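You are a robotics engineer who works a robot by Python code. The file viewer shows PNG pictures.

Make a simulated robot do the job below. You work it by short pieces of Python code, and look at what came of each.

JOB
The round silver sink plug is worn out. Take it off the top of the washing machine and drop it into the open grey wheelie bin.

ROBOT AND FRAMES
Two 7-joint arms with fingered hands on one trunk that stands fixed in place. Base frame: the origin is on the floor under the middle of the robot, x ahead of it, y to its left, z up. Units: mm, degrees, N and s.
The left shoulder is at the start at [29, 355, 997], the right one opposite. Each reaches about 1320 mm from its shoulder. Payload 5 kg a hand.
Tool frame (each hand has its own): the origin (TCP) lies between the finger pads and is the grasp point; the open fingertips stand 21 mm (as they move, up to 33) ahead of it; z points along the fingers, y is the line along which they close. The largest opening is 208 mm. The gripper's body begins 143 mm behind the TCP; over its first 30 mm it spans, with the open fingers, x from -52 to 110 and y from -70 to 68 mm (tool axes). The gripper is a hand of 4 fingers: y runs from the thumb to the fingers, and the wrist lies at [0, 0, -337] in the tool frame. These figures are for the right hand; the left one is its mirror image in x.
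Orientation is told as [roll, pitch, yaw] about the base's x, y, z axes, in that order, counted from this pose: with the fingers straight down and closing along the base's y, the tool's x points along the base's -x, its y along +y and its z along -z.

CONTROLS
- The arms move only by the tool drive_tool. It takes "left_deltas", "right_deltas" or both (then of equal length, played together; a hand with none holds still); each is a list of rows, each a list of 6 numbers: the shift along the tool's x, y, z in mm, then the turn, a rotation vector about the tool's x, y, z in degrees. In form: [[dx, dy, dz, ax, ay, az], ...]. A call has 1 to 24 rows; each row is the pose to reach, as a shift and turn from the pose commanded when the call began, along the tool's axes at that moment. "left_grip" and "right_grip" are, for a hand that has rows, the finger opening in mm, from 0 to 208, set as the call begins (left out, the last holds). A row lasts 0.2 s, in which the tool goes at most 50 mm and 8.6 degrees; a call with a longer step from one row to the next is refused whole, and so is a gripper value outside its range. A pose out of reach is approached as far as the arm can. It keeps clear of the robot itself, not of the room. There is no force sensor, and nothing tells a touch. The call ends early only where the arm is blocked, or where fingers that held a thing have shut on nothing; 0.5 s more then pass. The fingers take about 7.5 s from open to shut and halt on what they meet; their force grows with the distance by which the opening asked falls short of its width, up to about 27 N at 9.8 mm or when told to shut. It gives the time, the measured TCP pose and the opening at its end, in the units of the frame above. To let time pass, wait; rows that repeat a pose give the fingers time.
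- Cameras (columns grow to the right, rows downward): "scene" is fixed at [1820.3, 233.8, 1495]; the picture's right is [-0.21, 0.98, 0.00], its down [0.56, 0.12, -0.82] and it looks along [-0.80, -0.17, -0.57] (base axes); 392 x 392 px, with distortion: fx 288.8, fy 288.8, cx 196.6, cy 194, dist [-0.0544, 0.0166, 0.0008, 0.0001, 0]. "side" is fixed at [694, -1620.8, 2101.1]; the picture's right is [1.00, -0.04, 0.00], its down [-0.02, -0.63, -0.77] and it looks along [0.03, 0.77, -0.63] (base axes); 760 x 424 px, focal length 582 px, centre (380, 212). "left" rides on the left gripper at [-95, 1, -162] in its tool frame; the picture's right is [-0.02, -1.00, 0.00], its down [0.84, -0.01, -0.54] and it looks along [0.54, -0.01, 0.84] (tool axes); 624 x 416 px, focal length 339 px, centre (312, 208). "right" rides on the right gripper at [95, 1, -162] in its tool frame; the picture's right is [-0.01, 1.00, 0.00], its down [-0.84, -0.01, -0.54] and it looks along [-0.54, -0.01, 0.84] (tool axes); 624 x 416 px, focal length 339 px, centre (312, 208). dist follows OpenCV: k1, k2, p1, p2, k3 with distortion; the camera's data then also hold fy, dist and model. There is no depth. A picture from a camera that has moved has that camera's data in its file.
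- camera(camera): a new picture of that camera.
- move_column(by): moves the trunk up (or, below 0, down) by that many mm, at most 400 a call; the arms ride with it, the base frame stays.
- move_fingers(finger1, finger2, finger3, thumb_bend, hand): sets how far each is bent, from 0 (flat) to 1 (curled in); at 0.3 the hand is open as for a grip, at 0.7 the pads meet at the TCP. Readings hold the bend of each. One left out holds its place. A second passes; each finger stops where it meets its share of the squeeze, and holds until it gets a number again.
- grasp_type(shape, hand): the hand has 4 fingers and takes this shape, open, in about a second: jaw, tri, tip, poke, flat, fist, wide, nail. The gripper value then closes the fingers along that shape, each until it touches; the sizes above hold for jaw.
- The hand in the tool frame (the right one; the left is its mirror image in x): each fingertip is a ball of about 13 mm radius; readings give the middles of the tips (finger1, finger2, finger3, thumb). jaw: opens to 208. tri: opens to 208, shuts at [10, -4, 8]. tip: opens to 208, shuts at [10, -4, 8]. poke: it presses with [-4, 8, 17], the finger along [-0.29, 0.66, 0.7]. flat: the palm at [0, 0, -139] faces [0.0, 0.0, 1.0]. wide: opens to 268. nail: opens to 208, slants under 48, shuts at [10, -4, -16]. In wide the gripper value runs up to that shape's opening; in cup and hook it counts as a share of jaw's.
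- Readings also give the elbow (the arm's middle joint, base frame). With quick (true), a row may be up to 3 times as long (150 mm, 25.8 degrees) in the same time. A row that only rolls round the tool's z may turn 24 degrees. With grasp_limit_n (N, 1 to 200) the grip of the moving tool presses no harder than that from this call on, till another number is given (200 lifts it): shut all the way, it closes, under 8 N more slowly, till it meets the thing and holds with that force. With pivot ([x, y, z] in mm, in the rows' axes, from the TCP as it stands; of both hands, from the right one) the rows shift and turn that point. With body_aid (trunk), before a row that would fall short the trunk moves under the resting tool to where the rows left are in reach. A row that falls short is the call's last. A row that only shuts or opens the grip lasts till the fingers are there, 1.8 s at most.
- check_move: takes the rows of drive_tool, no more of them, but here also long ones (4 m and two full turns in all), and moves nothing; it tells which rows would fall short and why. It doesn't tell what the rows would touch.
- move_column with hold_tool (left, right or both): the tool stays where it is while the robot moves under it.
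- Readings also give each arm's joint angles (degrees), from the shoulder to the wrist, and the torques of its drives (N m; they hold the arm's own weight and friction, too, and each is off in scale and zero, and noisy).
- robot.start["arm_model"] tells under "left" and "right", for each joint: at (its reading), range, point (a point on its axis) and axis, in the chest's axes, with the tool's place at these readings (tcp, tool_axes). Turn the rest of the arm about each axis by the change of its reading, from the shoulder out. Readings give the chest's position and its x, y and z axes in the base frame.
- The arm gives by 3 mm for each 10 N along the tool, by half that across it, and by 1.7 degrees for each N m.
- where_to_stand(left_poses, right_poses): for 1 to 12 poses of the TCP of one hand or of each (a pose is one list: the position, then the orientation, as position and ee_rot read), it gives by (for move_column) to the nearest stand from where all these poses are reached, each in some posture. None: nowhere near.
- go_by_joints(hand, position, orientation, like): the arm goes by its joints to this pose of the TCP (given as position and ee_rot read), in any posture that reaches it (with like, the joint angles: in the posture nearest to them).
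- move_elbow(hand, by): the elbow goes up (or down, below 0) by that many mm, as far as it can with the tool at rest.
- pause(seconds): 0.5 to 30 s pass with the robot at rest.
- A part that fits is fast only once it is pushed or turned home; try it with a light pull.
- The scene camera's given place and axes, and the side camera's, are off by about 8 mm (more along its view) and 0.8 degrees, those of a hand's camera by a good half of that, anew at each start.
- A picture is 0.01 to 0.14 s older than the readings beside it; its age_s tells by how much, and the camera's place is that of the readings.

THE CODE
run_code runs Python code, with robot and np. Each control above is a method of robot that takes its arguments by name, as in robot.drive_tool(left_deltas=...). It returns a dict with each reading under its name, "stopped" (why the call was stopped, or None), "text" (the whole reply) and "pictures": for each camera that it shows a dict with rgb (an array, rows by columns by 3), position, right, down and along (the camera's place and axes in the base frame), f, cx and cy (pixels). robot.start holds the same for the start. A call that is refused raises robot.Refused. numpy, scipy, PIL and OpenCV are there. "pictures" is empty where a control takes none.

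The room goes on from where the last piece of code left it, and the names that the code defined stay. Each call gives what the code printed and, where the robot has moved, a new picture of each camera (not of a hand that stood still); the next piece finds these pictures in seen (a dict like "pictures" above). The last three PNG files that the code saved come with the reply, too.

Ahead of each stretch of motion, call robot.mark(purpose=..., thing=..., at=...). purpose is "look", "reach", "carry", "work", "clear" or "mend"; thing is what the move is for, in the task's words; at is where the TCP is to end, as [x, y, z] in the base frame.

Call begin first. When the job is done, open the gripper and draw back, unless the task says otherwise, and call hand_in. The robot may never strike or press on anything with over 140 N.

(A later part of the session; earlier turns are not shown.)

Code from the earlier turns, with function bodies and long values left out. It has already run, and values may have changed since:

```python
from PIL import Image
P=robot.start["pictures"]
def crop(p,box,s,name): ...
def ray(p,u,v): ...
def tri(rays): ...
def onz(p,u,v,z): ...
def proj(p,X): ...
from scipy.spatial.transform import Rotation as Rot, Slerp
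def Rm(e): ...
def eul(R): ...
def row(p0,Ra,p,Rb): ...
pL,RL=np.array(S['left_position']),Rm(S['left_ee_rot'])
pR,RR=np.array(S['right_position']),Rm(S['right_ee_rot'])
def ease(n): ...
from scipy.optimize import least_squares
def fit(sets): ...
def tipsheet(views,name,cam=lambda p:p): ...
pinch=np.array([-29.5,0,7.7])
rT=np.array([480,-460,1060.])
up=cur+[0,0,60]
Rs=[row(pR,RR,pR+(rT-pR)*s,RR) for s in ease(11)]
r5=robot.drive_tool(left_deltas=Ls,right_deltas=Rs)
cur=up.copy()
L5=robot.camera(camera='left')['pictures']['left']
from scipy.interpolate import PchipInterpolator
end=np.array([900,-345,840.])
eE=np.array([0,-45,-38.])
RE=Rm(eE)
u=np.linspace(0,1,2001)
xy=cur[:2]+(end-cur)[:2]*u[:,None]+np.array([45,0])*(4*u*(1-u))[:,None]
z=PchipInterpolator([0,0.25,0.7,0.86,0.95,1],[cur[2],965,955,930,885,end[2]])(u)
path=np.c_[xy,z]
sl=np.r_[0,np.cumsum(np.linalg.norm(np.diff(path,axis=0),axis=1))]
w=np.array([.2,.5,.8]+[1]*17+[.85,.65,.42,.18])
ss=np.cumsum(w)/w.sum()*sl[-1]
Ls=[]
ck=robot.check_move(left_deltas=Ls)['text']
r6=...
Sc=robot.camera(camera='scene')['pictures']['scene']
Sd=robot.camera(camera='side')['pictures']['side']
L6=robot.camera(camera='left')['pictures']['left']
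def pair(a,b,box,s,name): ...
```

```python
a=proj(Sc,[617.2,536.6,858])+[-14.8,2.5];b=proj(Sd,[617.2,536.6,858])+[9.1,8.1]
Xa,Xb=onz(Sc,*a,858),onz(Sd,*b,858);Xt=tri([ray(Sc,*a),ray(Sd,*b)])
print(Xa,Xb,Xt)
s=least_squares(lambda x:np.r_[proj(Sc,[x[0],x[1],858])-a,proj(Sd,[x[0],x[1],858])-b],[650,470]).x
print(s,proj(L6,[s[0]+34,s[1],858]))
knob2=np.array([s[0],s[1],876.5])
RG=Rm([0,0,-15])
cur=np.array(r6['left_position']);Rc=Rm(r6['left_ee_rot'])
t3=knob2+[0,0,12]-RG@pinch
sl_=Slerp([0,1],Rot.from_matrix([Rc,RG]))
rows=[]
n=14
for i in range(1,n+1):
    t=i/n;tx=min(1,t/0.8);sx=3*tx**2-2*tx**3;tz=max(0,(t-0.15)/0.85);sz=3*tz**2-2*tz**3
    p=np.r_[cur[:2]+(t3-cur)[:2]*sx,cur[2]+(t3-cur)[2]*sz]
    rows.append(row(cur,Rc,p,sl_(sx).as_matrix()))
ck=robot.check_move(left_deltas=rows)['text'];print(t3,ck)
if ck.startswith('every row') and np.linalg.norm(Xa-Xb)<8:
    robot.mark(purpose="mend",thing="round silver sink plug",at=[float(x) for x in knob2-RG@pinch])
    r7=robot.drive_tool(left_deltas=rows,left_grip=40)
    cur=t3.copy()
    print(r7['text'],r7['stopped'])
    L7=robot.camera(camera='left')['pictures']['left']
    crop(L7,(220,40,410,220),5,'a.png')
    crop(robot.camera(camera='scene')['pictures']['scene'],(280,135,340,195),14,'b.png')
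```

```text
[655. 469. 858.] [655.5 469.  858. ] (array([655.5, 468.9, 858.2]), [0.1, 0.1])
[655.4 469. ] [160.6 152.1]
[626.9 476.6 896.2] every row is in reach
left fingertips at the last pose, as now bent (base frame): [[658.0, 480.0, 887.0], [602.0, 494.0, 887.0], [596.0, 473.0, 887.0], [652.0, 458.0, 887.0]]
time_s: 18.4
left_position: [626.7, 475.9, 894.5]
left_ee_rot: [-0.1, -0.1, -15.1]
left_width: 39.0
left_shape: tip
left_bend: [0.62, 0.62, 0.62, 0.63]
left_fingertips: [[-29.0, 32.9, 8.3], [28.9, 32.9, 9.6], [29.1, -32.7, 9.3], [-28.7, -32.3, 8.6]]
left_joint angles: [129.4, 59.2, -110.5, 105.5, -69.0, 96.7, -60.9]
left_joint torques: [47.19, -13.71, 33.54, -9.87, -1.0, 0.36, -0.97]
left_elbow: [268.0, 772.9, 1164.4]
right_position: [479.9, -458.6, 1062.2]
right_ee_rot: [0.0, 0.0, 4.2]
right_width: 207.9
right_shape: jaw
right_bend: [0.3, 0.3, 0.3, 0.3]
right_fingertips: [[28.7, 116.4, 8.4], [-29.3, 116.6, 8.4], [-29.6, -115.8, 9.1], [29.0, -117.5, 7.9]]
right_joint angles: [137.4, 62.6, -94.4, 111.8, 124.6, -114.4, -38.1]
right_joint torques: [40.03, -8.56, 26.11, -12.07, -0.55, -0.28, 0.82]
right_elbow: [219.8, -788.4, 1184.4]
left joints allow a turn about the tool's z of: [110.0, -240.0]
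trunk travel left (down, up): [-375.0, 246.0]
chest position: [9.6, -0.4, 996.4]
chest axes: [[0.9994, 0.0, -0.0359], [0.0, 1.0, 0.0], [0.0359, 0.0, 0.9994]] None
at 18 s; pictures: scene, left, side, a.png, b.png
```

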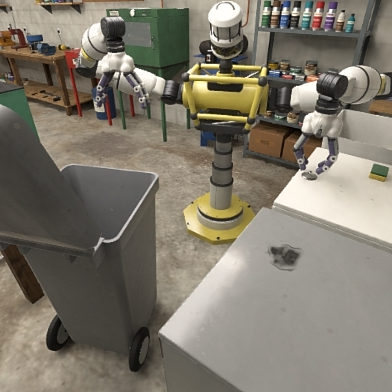

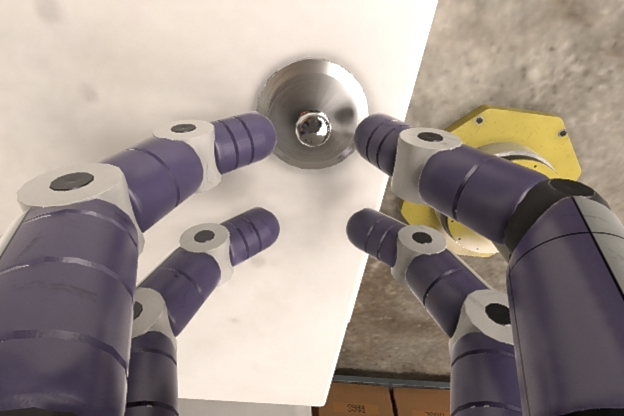

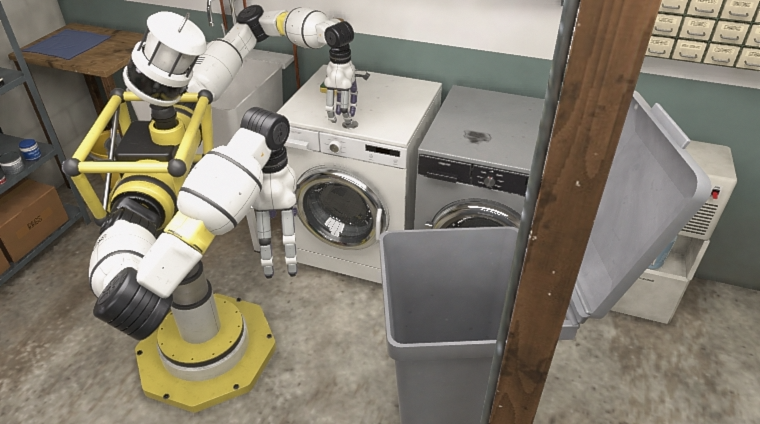

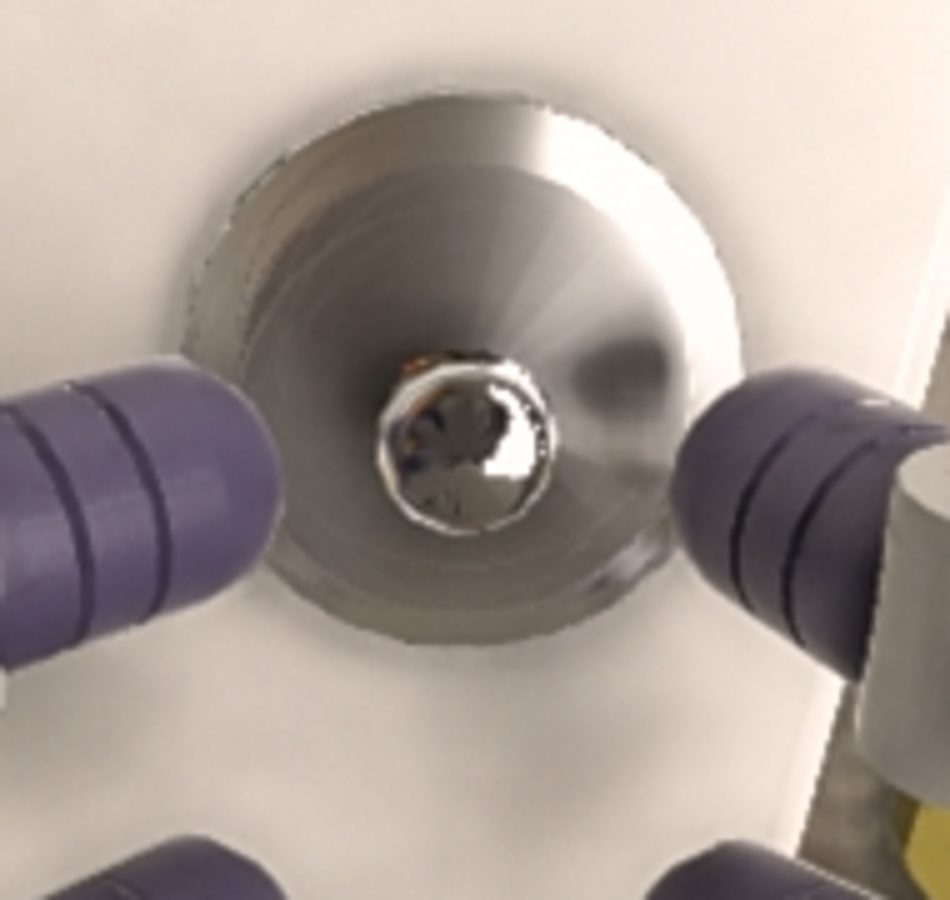

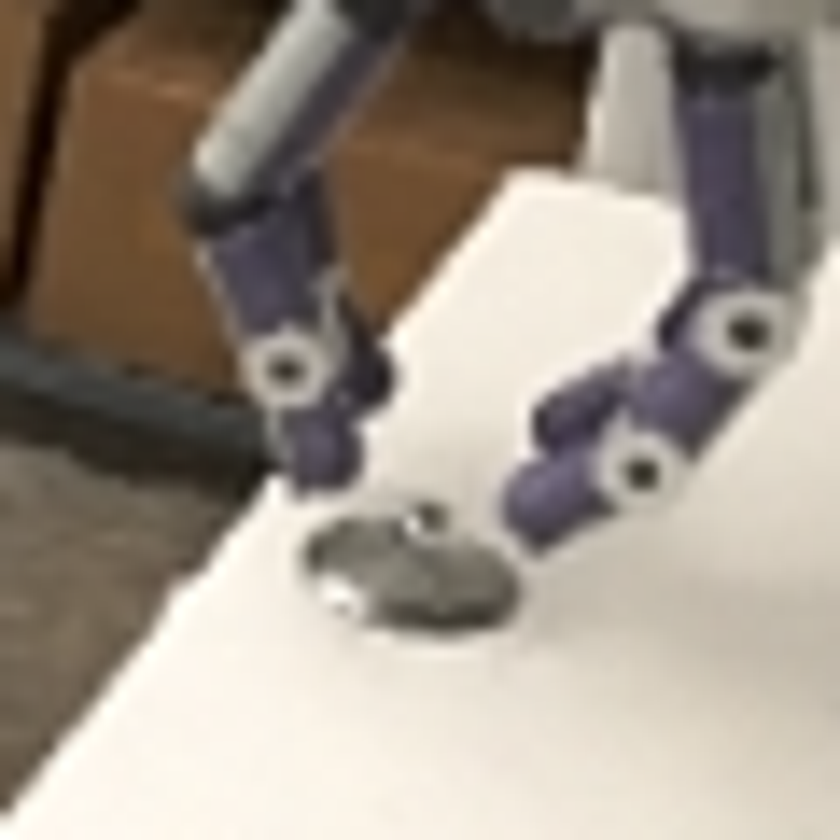

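```python
r8=robot.drive_tool(left_deltas=[[0,0.6,5,0,0,0],[0,1.1,10.5,0,0,0],[0,1.1,14,0,0,0],[0,1.1,16,0,0,0]],left_grip=30)
cur=cur+RG@np.array([0,1.1,16.])
print(cur,r8['left_position'],r8['left_ee_rot'],r8['left_width'],r8['left_fingertips'],r8['left_joint torques'],r8['stopped'])
L8=robot.camera(camera='left')['pictures']['left']
crop(L8,(220,40,410,220),5,'a.png')
crop(robot.camera(camera='scene')['pictures']['scene'],(280,135,340,195),14,'b.png')
crop(robot.camera(camera='side')['pictures']['side'],(322,90,372,140),16,'c.png')
```

```text
[627.2 477.7 880.2] [627.2, 476.7, 880.5] [-0.1, -0.2, -15.1] 28.6 [[-28.4, 26.5, 7.6], [28.6, 26.3, 8.8], [29.2, -26.7, 8.7], [-29.2, -26.6, 7.5]] [45.66, -12.29, 32.88, -7.62, -1.17, 0.37, -0.8] None
at 20 s; pictures: scene, left, side, a.png, b.png, c.png
```

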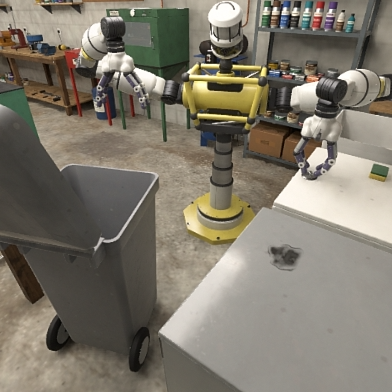

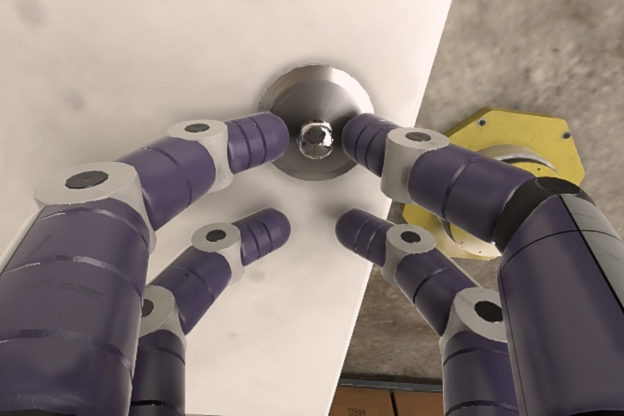

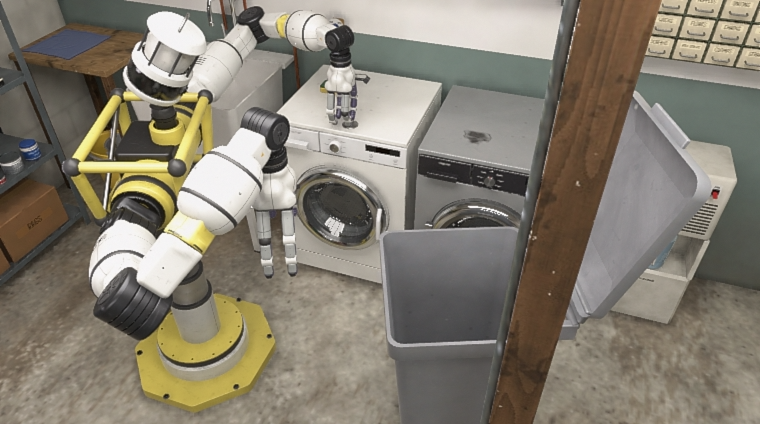

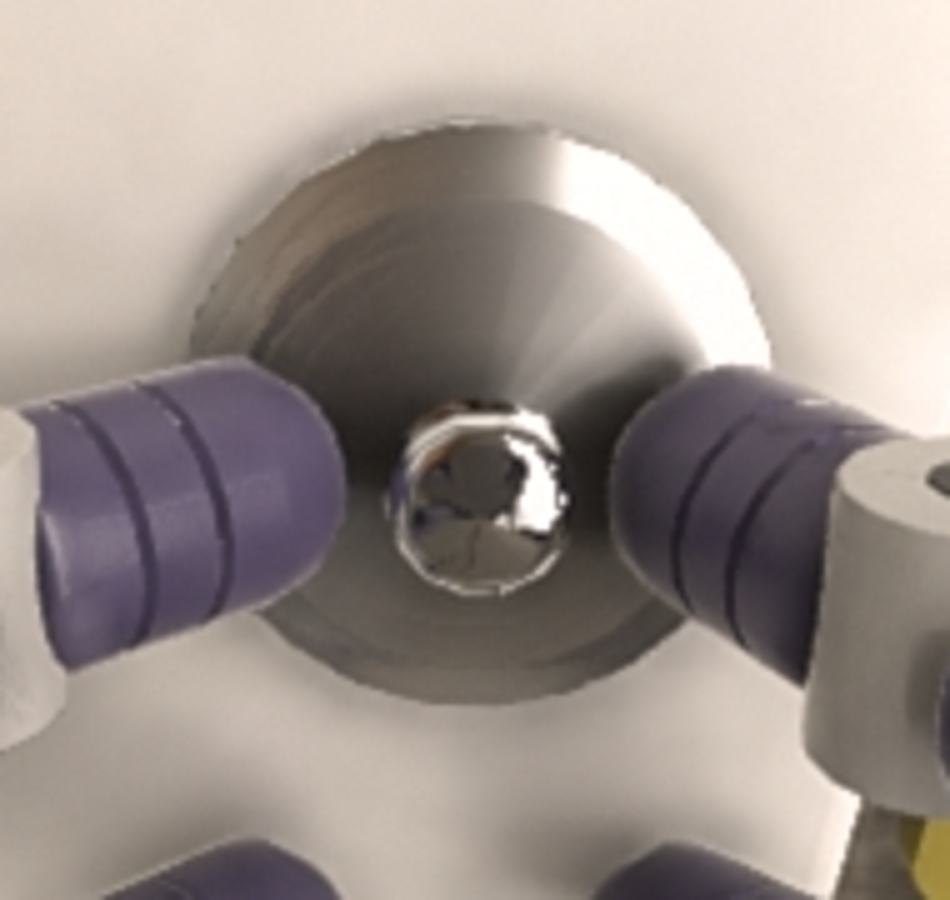

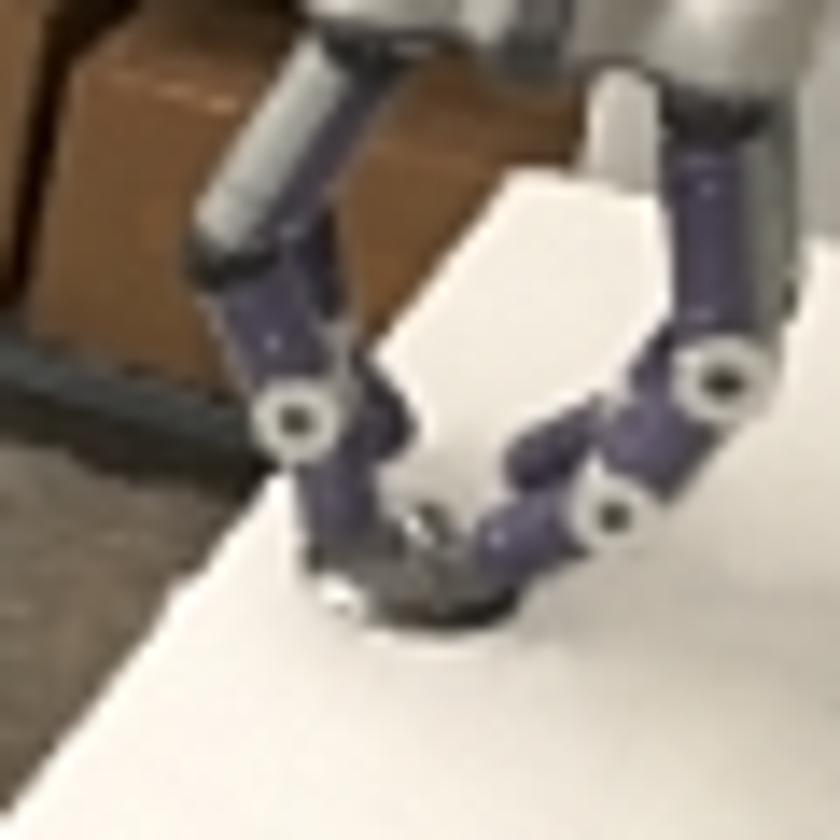

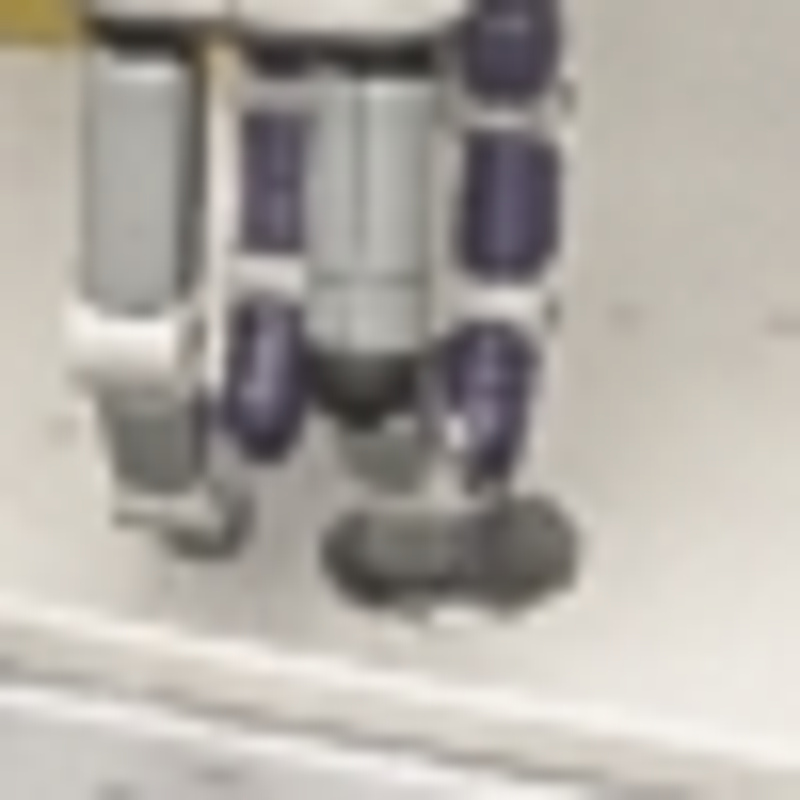

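```python
r9=robot.drive_tool(left_deltas=[[0,0,0,0,0,0]],left_grip=0,grasp_limit_n=20)
print(r9['time_s'],r9['left_position'],r9['left_ee_rot'],r9['left_width'],r9['left_bend'],r9['left_fingertips'],r9['left_joint torques'],r9['stopped'])
L9=robot.camera(camera='left')['pictures']['left']
pair(L5,L9,(240,55,390,190),5,'a.png')
crop(robot.camera(camera='scene')['pictures']['scene'],(280,135,340,195),14,'b.png')
```

```text
21.5 [627.1, 476.7, 880.0] [-0.1, -0.1, -15.1] 10.4 [0.67, 0.71, 0.71, 0.67] [[-28.1, 20.2, 8.1], [29.4, 8.3, 6.8], [28.5, -9.9, 6.7], [-29.4, -19.6, 7.5]] [47.08, -13.45, 33.02, -8.93, -0.84, 0.77, -1.01] None
at 22 s; pictures: scene, left, side, a.png, b.png
```

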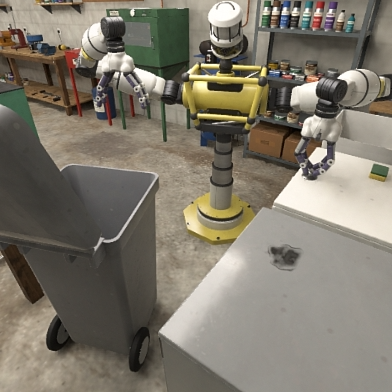

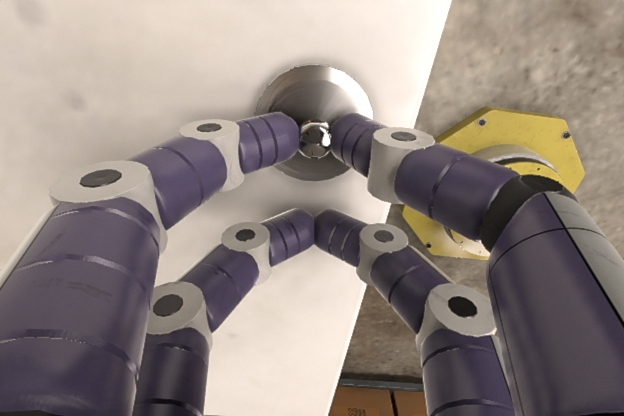

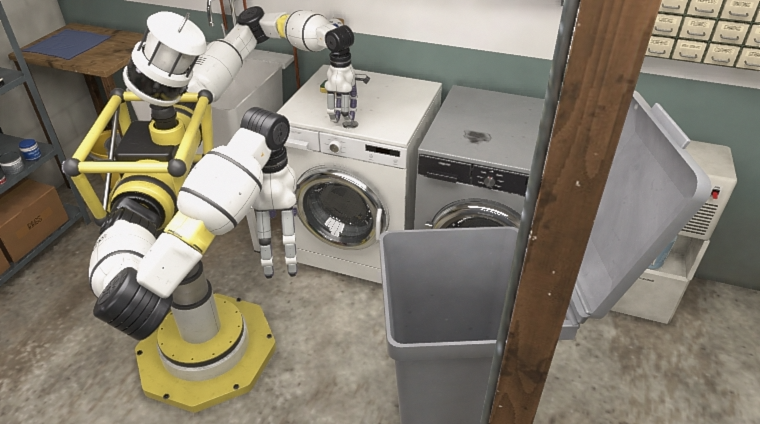

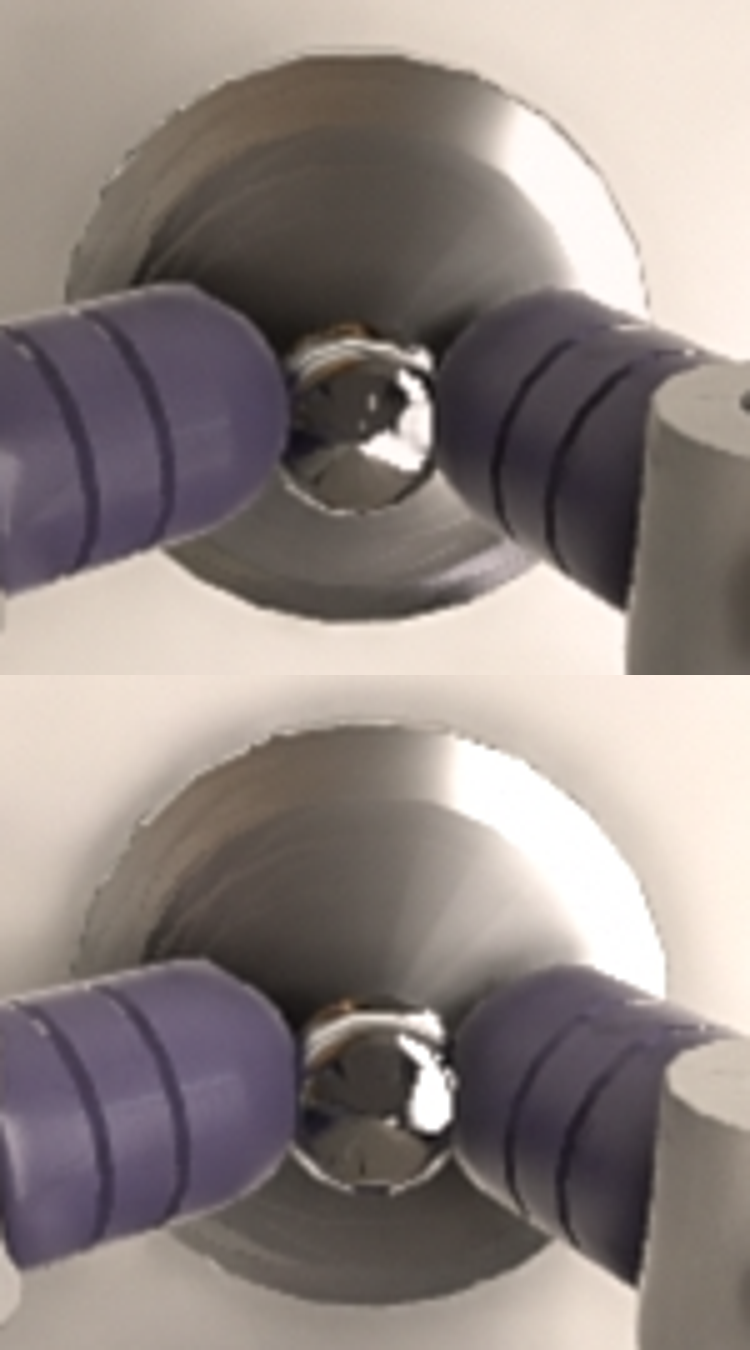

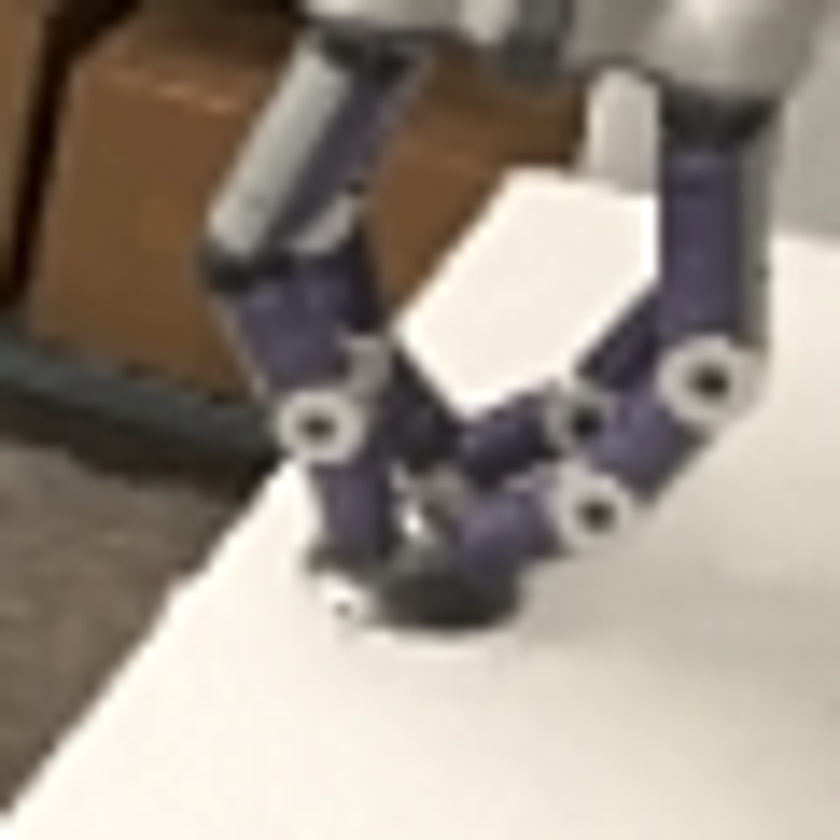

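```python
mid=np.array([755,440,950.]);eM=np.array([0,-32,-25.]);e0=np.array([0,0,-15.])
rows=[];n=16
sm=lambda t:3*np.clip(t,0,1)**2-2*np.clip(t,0,1)**3
for i in range(1,n+1):
    t=i/n;sz=sm(t/0.65);sx=sm((t-0.2)/0.8)
    p=np.r_[cur[:2]+(mid-cur)[:2]*sx,cur[2]+(mid-cur)[2]*sz]
    rows.append(row(cur,RG,p,Rm(e0+(eM-e0)*sx)))
ck=robot.check_move(left_deltas=rows+[row(cur,RG,[870,-200,945],Rm([0,-42,-35])),row(cur,RG,end,RE)])['text'];print(ck)
if ck.startswith('every row'):
    robot.mark(purpose="carry",thing="round silver sink plug",at=[900,-345,840])
    r10=robot.drive_tool(left_deltas=rows)
    cur=mid.copy();Rc=Rm(eM)
    print(r10['text'],r10['stopped'])
    L10=robot.camera(camera='left')['pictures']['left']
    pair(L9,L10,(240,55,390,190),5,'a.png')
```

```text
every row is in reach
left fingertips at the last pose, as now bent (base frame): [[933.0, -346.0, 853.0], [893.0, -329.0, 813.0], [882.0, -344.0, 813.0], [909.0, -376.0, 853.0]]
time_s: 25.2
left_position: [756.3, 438.5, 949.9]
left_ee_rot: [0.0, -31.9, -25.0]
left_width: 10.5
left_shape: tip
left_bend: [0.67, 0.71, 0.71, 0.67]
left_fingertips: [[-28.1, 20.2, 8.1], [29.4, 8.3, 6.8], [28.5, -9.9, 6.7], [-29.4, -19.6, 7.5]]
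left_joint angles: [126.4, 65.2, -104.2, 108.5, -81.4, 71.6, -70.9]
left_joint torques: [46.89, -13.92, 35.9, -7.92, -1.88, -2.07, -0.95]
left_elbow: [236.1, 804.3, 1127.1]
right_position: [479.7, -458.5, 1062.3]
right_ee_rot: [0.0, 0.0, 4.2]
right_width: 207.9
right_shape: jaw
right_bend: [0.3, 0.3, 0.3, 0.3]
right_fingertips: [[28.7, 116.4, 8.4], [-29.3, 116.6, 8.4], [-29.6, -115.8, 9.1], [29.0, -117.5, 7.9]]
right_joint angles: [137.3, 62.6, -94.3, 111.8, 124.6, -114.4, -38.1]
right_joint torques: [40.68, -9.37, 25.77, -11.4, -0.63, -0.14, 0.85]
right_elbow: [219.1, -792.1, 1188.0]
left joints allow a turn about the tool's z of: [100.0, -240.0]
trunk travel left (down, up): [-375.0, 246.0]
chest position: [9.5, -0.3, 996.4]
chest axes: [[0.9994, 0.0001, -0.0358], [-0.0001, 1.0, -0.0001], [0.0358, 0.0001, 0.9994]] None
at 25 s; pictures: scene, left, side, a.png
```

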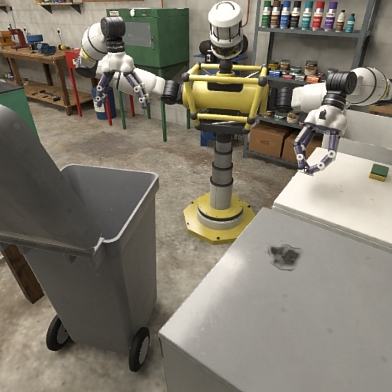

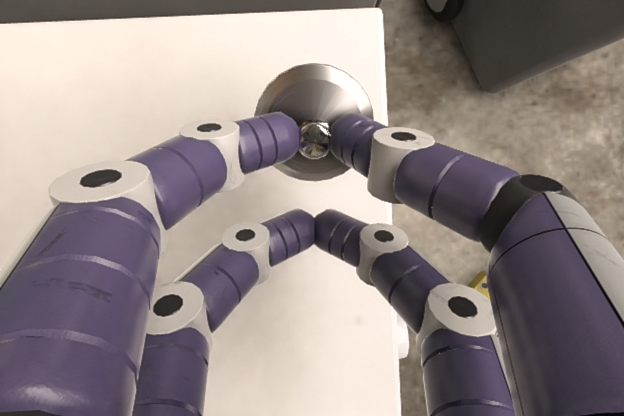

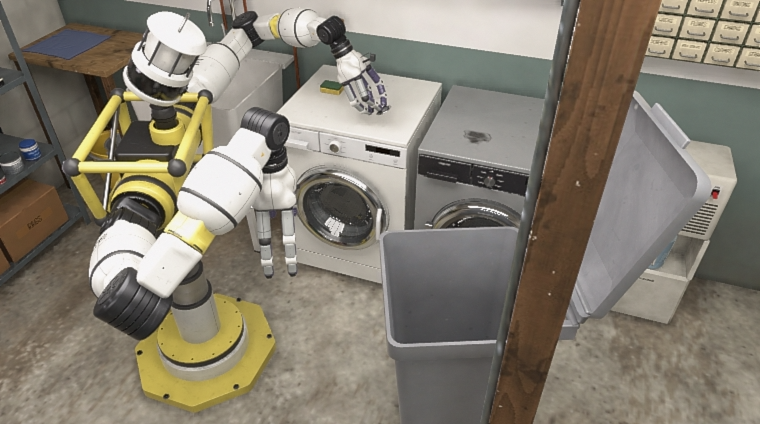

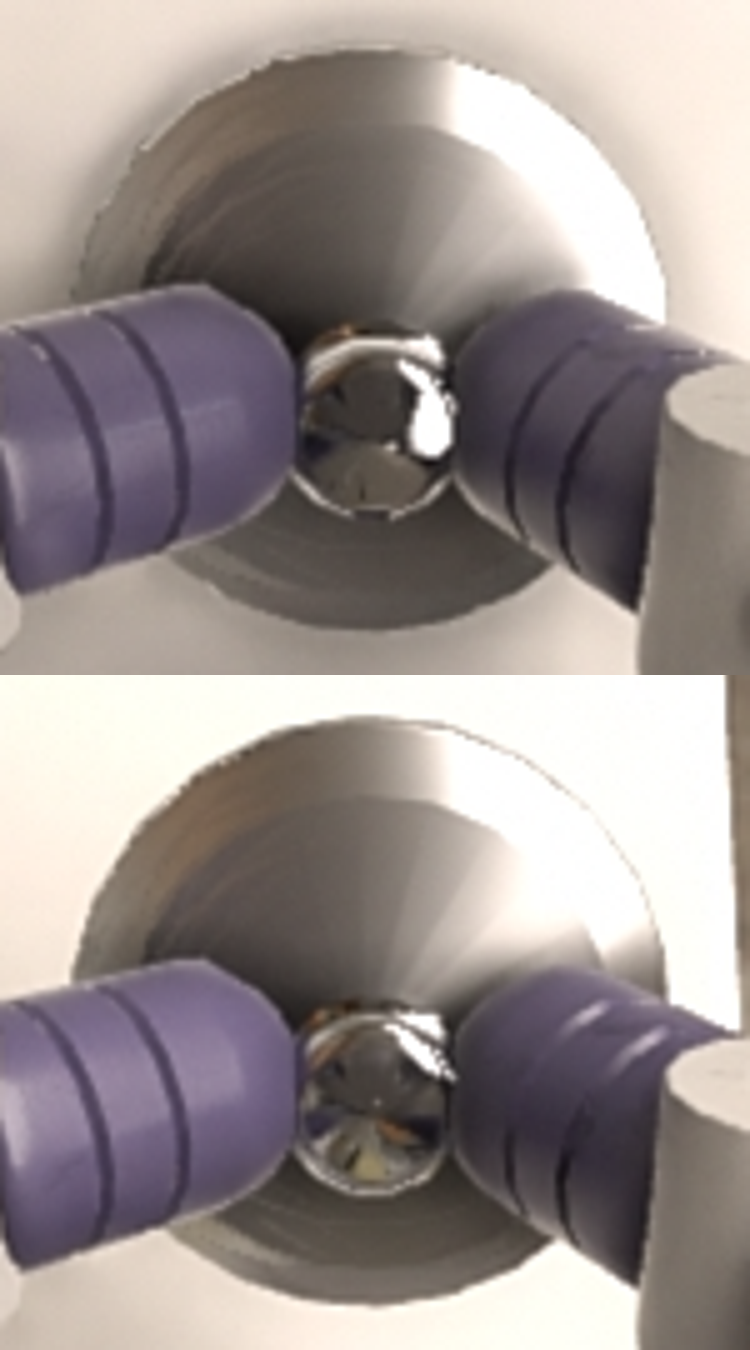

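```python
u=np.linspace(0,1,2001)
xy=cur[:2]+(end-cur)[:2]*u[:,None]+np.array([35,0])*(4*u*(1-u))[:,None]
z=PchipInterpolator([0,0.25,0.68,0.84,0.95,1],[cur[2],952,948,925,878,end[2]])(u)
path=np.c_[xy,z];sl=np.r_[0,np.cumsum(np.linalg.norm(np.diff(path,axis=0),axis=1))]
w=np.array([.1,.25,.45,.65,.85]+[1]*15+[.85,.6,.35,.15]);ss=np.cumsum(w)/w.sum()*sl[-1]
print(sl[-1],np.diff(np.r_[0,ss]).max())
Ls=[]
for s in ss:
    uu=np.interp(s,sl,u);p=np.array([np.interp(uu,u,path[:,i]) for i in range(3)])
    Ls.append(row(cur,Rc,p,Rm(eM+(eE-eM)*uu)))
ck=robot.check_move(left_deltas=Ls)['text'];print(ck)
if ck.startswith('every row'):
    robot.mark(purpose="carry",thing="round silver sink plug",at=[900,-345,840])
    r11=robot.drive_tool(left_deltas=Ls)
    print(r11['text'],r11['stopped'])
    Image.fromarray(np.array(robot.camera(camera='right')['pictures']['right']['rgb']).astype(np.uint8)).save('a.png')
```

```text
832.6064121685937 43.25228115161531
every row is in reach
left fingertips at the last pose, as now bent (base frame): [[933.0, -346.0, 854.0], [893.0, -329.0, 813.0], [882.0, -344.0, 813.0], [909.0, -377.0, 853.0]]
time_s: 30.4
left_position: [898.9, -345.0, 839.7]
left_ee_rot: [0.3, -44.9, -38.0]
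left_width: 10.5
left_shape: tip
left_bend: [0.68, 0.71, 0.71, 0.67]
left_fingertips: [[-29.0, 20.4, 6.8], [29.4, 8.3, 6.8], [28.5, -9.9, 6.7], [-28.8, -20.2, 8.1]]
left_joint angles: [107.6, -10.9, -104.1, 61.0, -98.3, 46.7, -45.6]
left_joint torques: [67.73, 14.78, 32.07, -11.48, -2.74, -2.01, -0.94]
left_elbow: [508.5, 219.3, 1120.5]
right_position: [479.7, -458.6, 1062.3]
right_ee_rot: [0.0, 0.0, 4.2]
right_width: 207.9
right_shape: jaw
right_bend: [0.3, 0.3, 0.3, 0.3]
right_fingertips: [[28.7, 116.4, 8.4], [-29.3, 116.6, 8.4], [-29.6, -115.8, 9.1], [29.0, -117.5, 7.9]]
right_joint angles: [137.3, 62.6, -94.3, 111.8, 124.6, -114.4, -38.1]
right_joint torques: [39.06, -9.12, 26.43, -11.54, -0.52, -0.16, 0.73]
right_elbow: [219.1, -792.1, 1188.0]
left joints allow a turn about the tool's z of: [120.0, -220.0]
trunk travel left (down, up): [-375.0, 246.0]
chest position: [9.1, -0.6, 998.1]
chest axes: [[0.9994, 0.0, -0.0357], [0.0, 1.0, -0.0001], [0.0357, 0.0001, 0.9994]] None
at 30 s; pictures: scene, left, side, a.png
```

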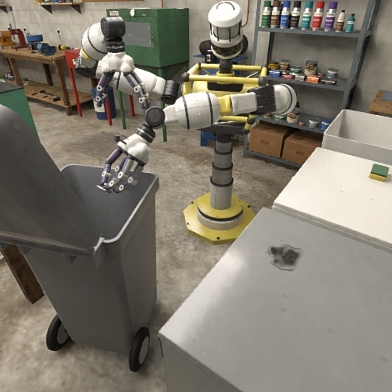

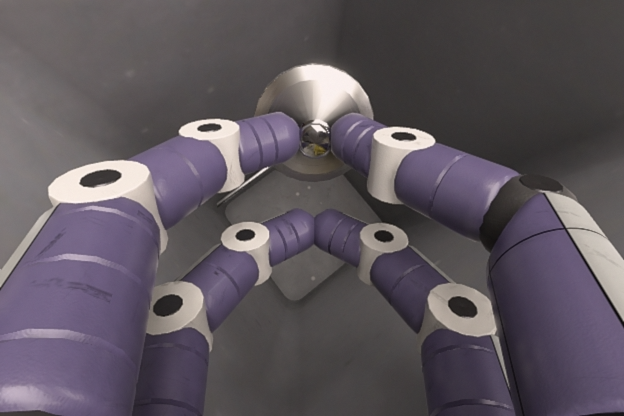

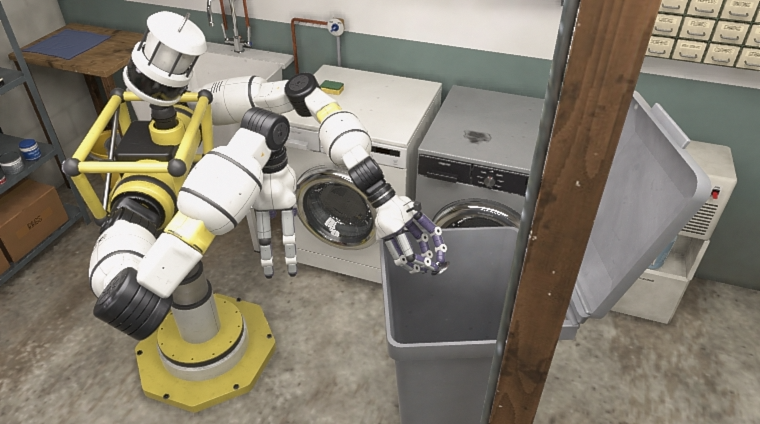

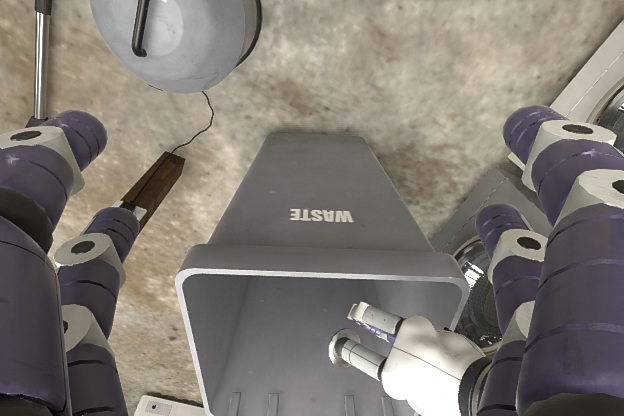

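```python
robot.mark(purpose="clear",thing="round silver sink plug",at=[900,-345,840])
r12=robot.drive_tool(left_deltas=[[0,0,0,0,0,0]],left_grip=80)
print(r12['time_s'],r12['left_position'],r12['left_width'],r12['left_fingertips'],r12['stopped'])
L12=robot.camera(camera='left')['pictures']['left']
crop(L12,(200,110,420,320),4,'a.png')
```

```text
31.7 [899.2, -344.6, 839.9] 79.6 [[-28.6, 51.9, 8.1], [29.6, 51.5, 10.3], [28.9, -51.9, 9.2], [-29.1, -53.0, 8.2]] None
at 32 s; pictures: scene, left, side, a.png
```

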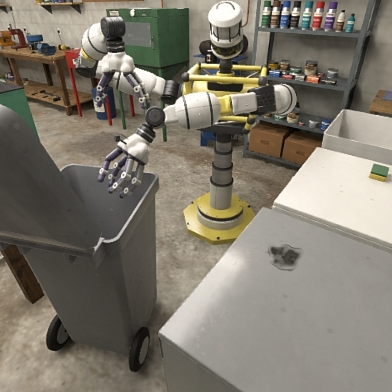

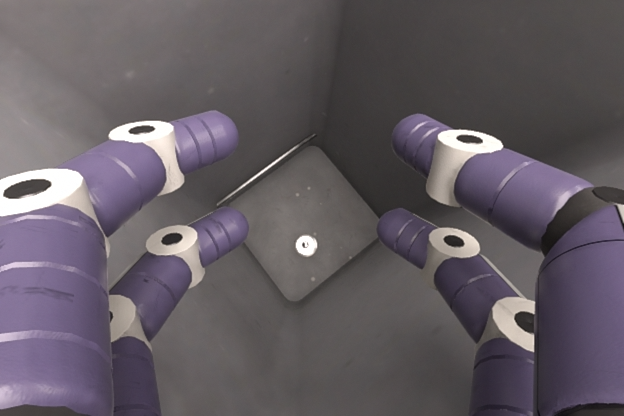

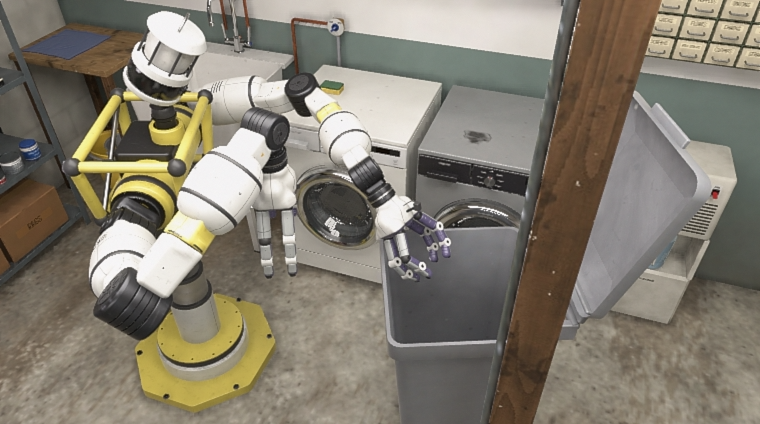

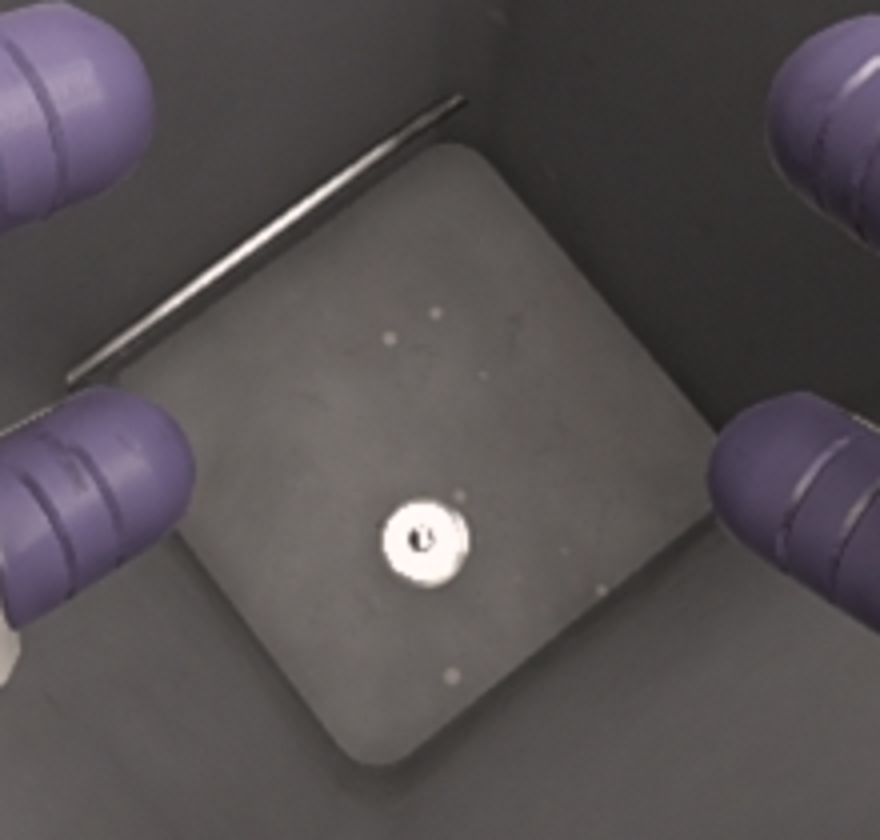

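```python
back=np.array([815,-90,1020.]);eB=np.array([0,-35,-30.]);n=13
rows=[]
for i in range(1,n+1):
    t=i/n;sz=sm(t/0.8);sx=sm((t-0.08)/0.92)
    p=np.r_[end[:2]+(back-end)[:2]*sx,end[2]+(back-end)[2]*sz]
    rows.append(row(end,RE,p,Rm(eE+(eB-eE)*sx)))
ck=robot.check_move(left_deltas=rows)['text'];print(ck)
if ck.startswith('every row'):
    robot.mark(purpose="clear",thing="open grey wheelie bin",at=[815,-90,1020])
    r13=robot.drive_tool(left_deltas=rows,left_grip=208)
    print(r13['time_s'],r13['left_position'],r13['left_width'],r13['stopped'])
    pair(P['side'],robot.camera(camera='side')['pictures']['side'],(260,50,760,424),2,'a.png')
```

```text
every row is in reach
left fingertips at the last pose, as now bent (base frame): [[866.0, -60.0, 1029.0], [825.0, -36.0, 995.0], [773.0, -126.0, 995.0], [813.0, -151.0, 1029.0]]
34.8 [815.0, -91.4, 1019.9] 207.2 None
at 35 s; pictures: scene, left, side, a.png
```

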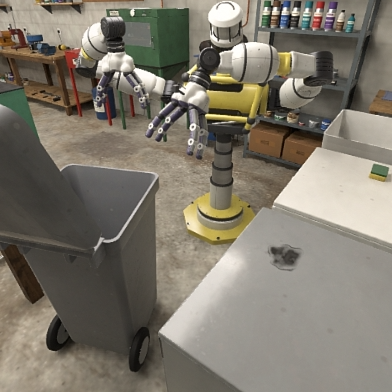

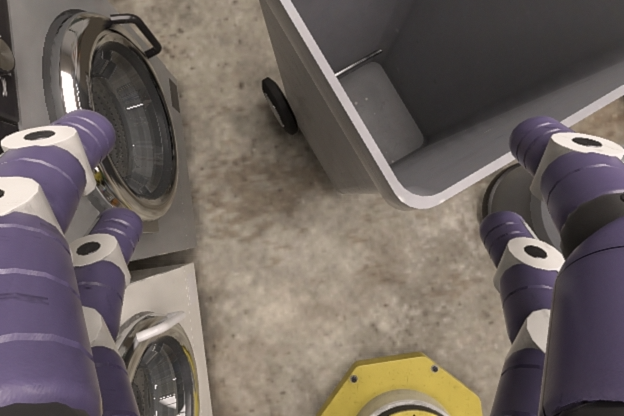

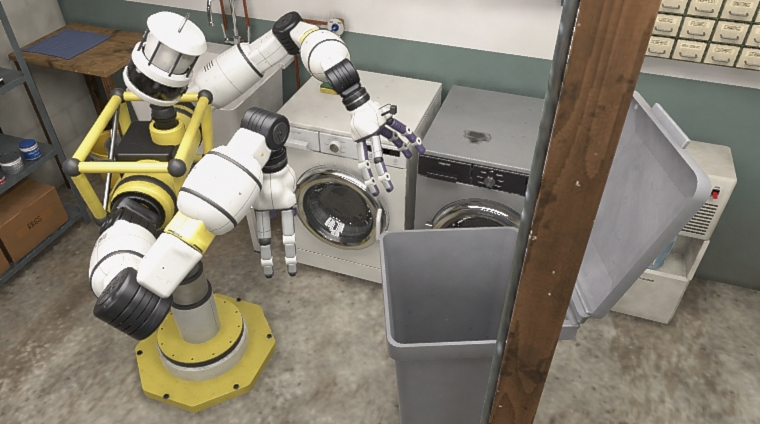

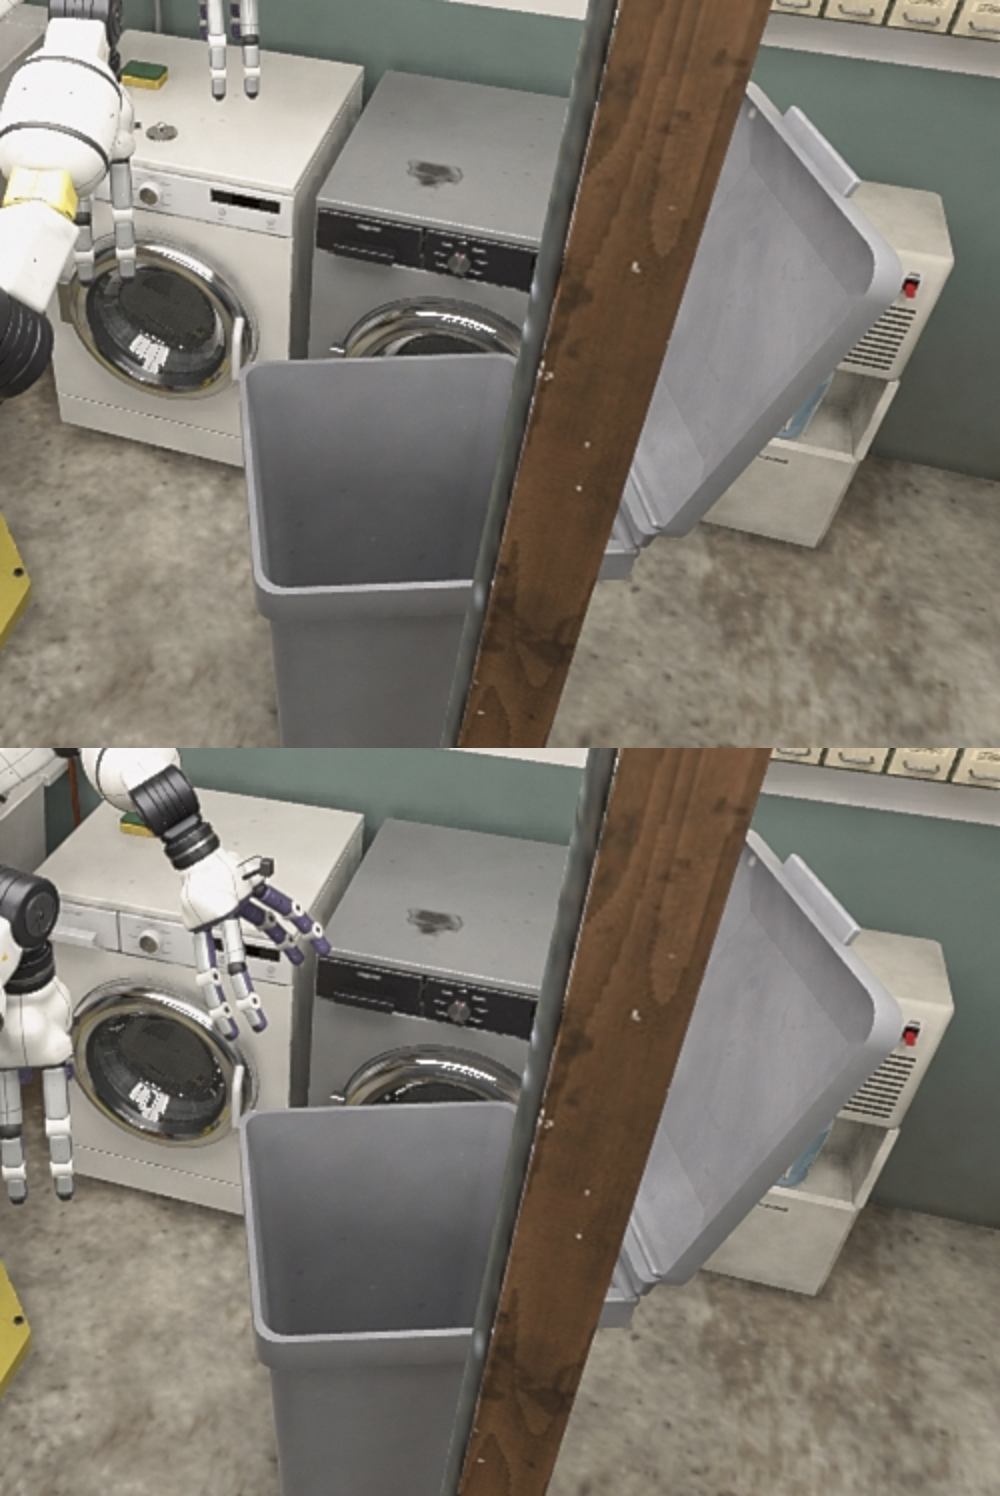

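Request:
hand_in()

```text
Handed in.
```

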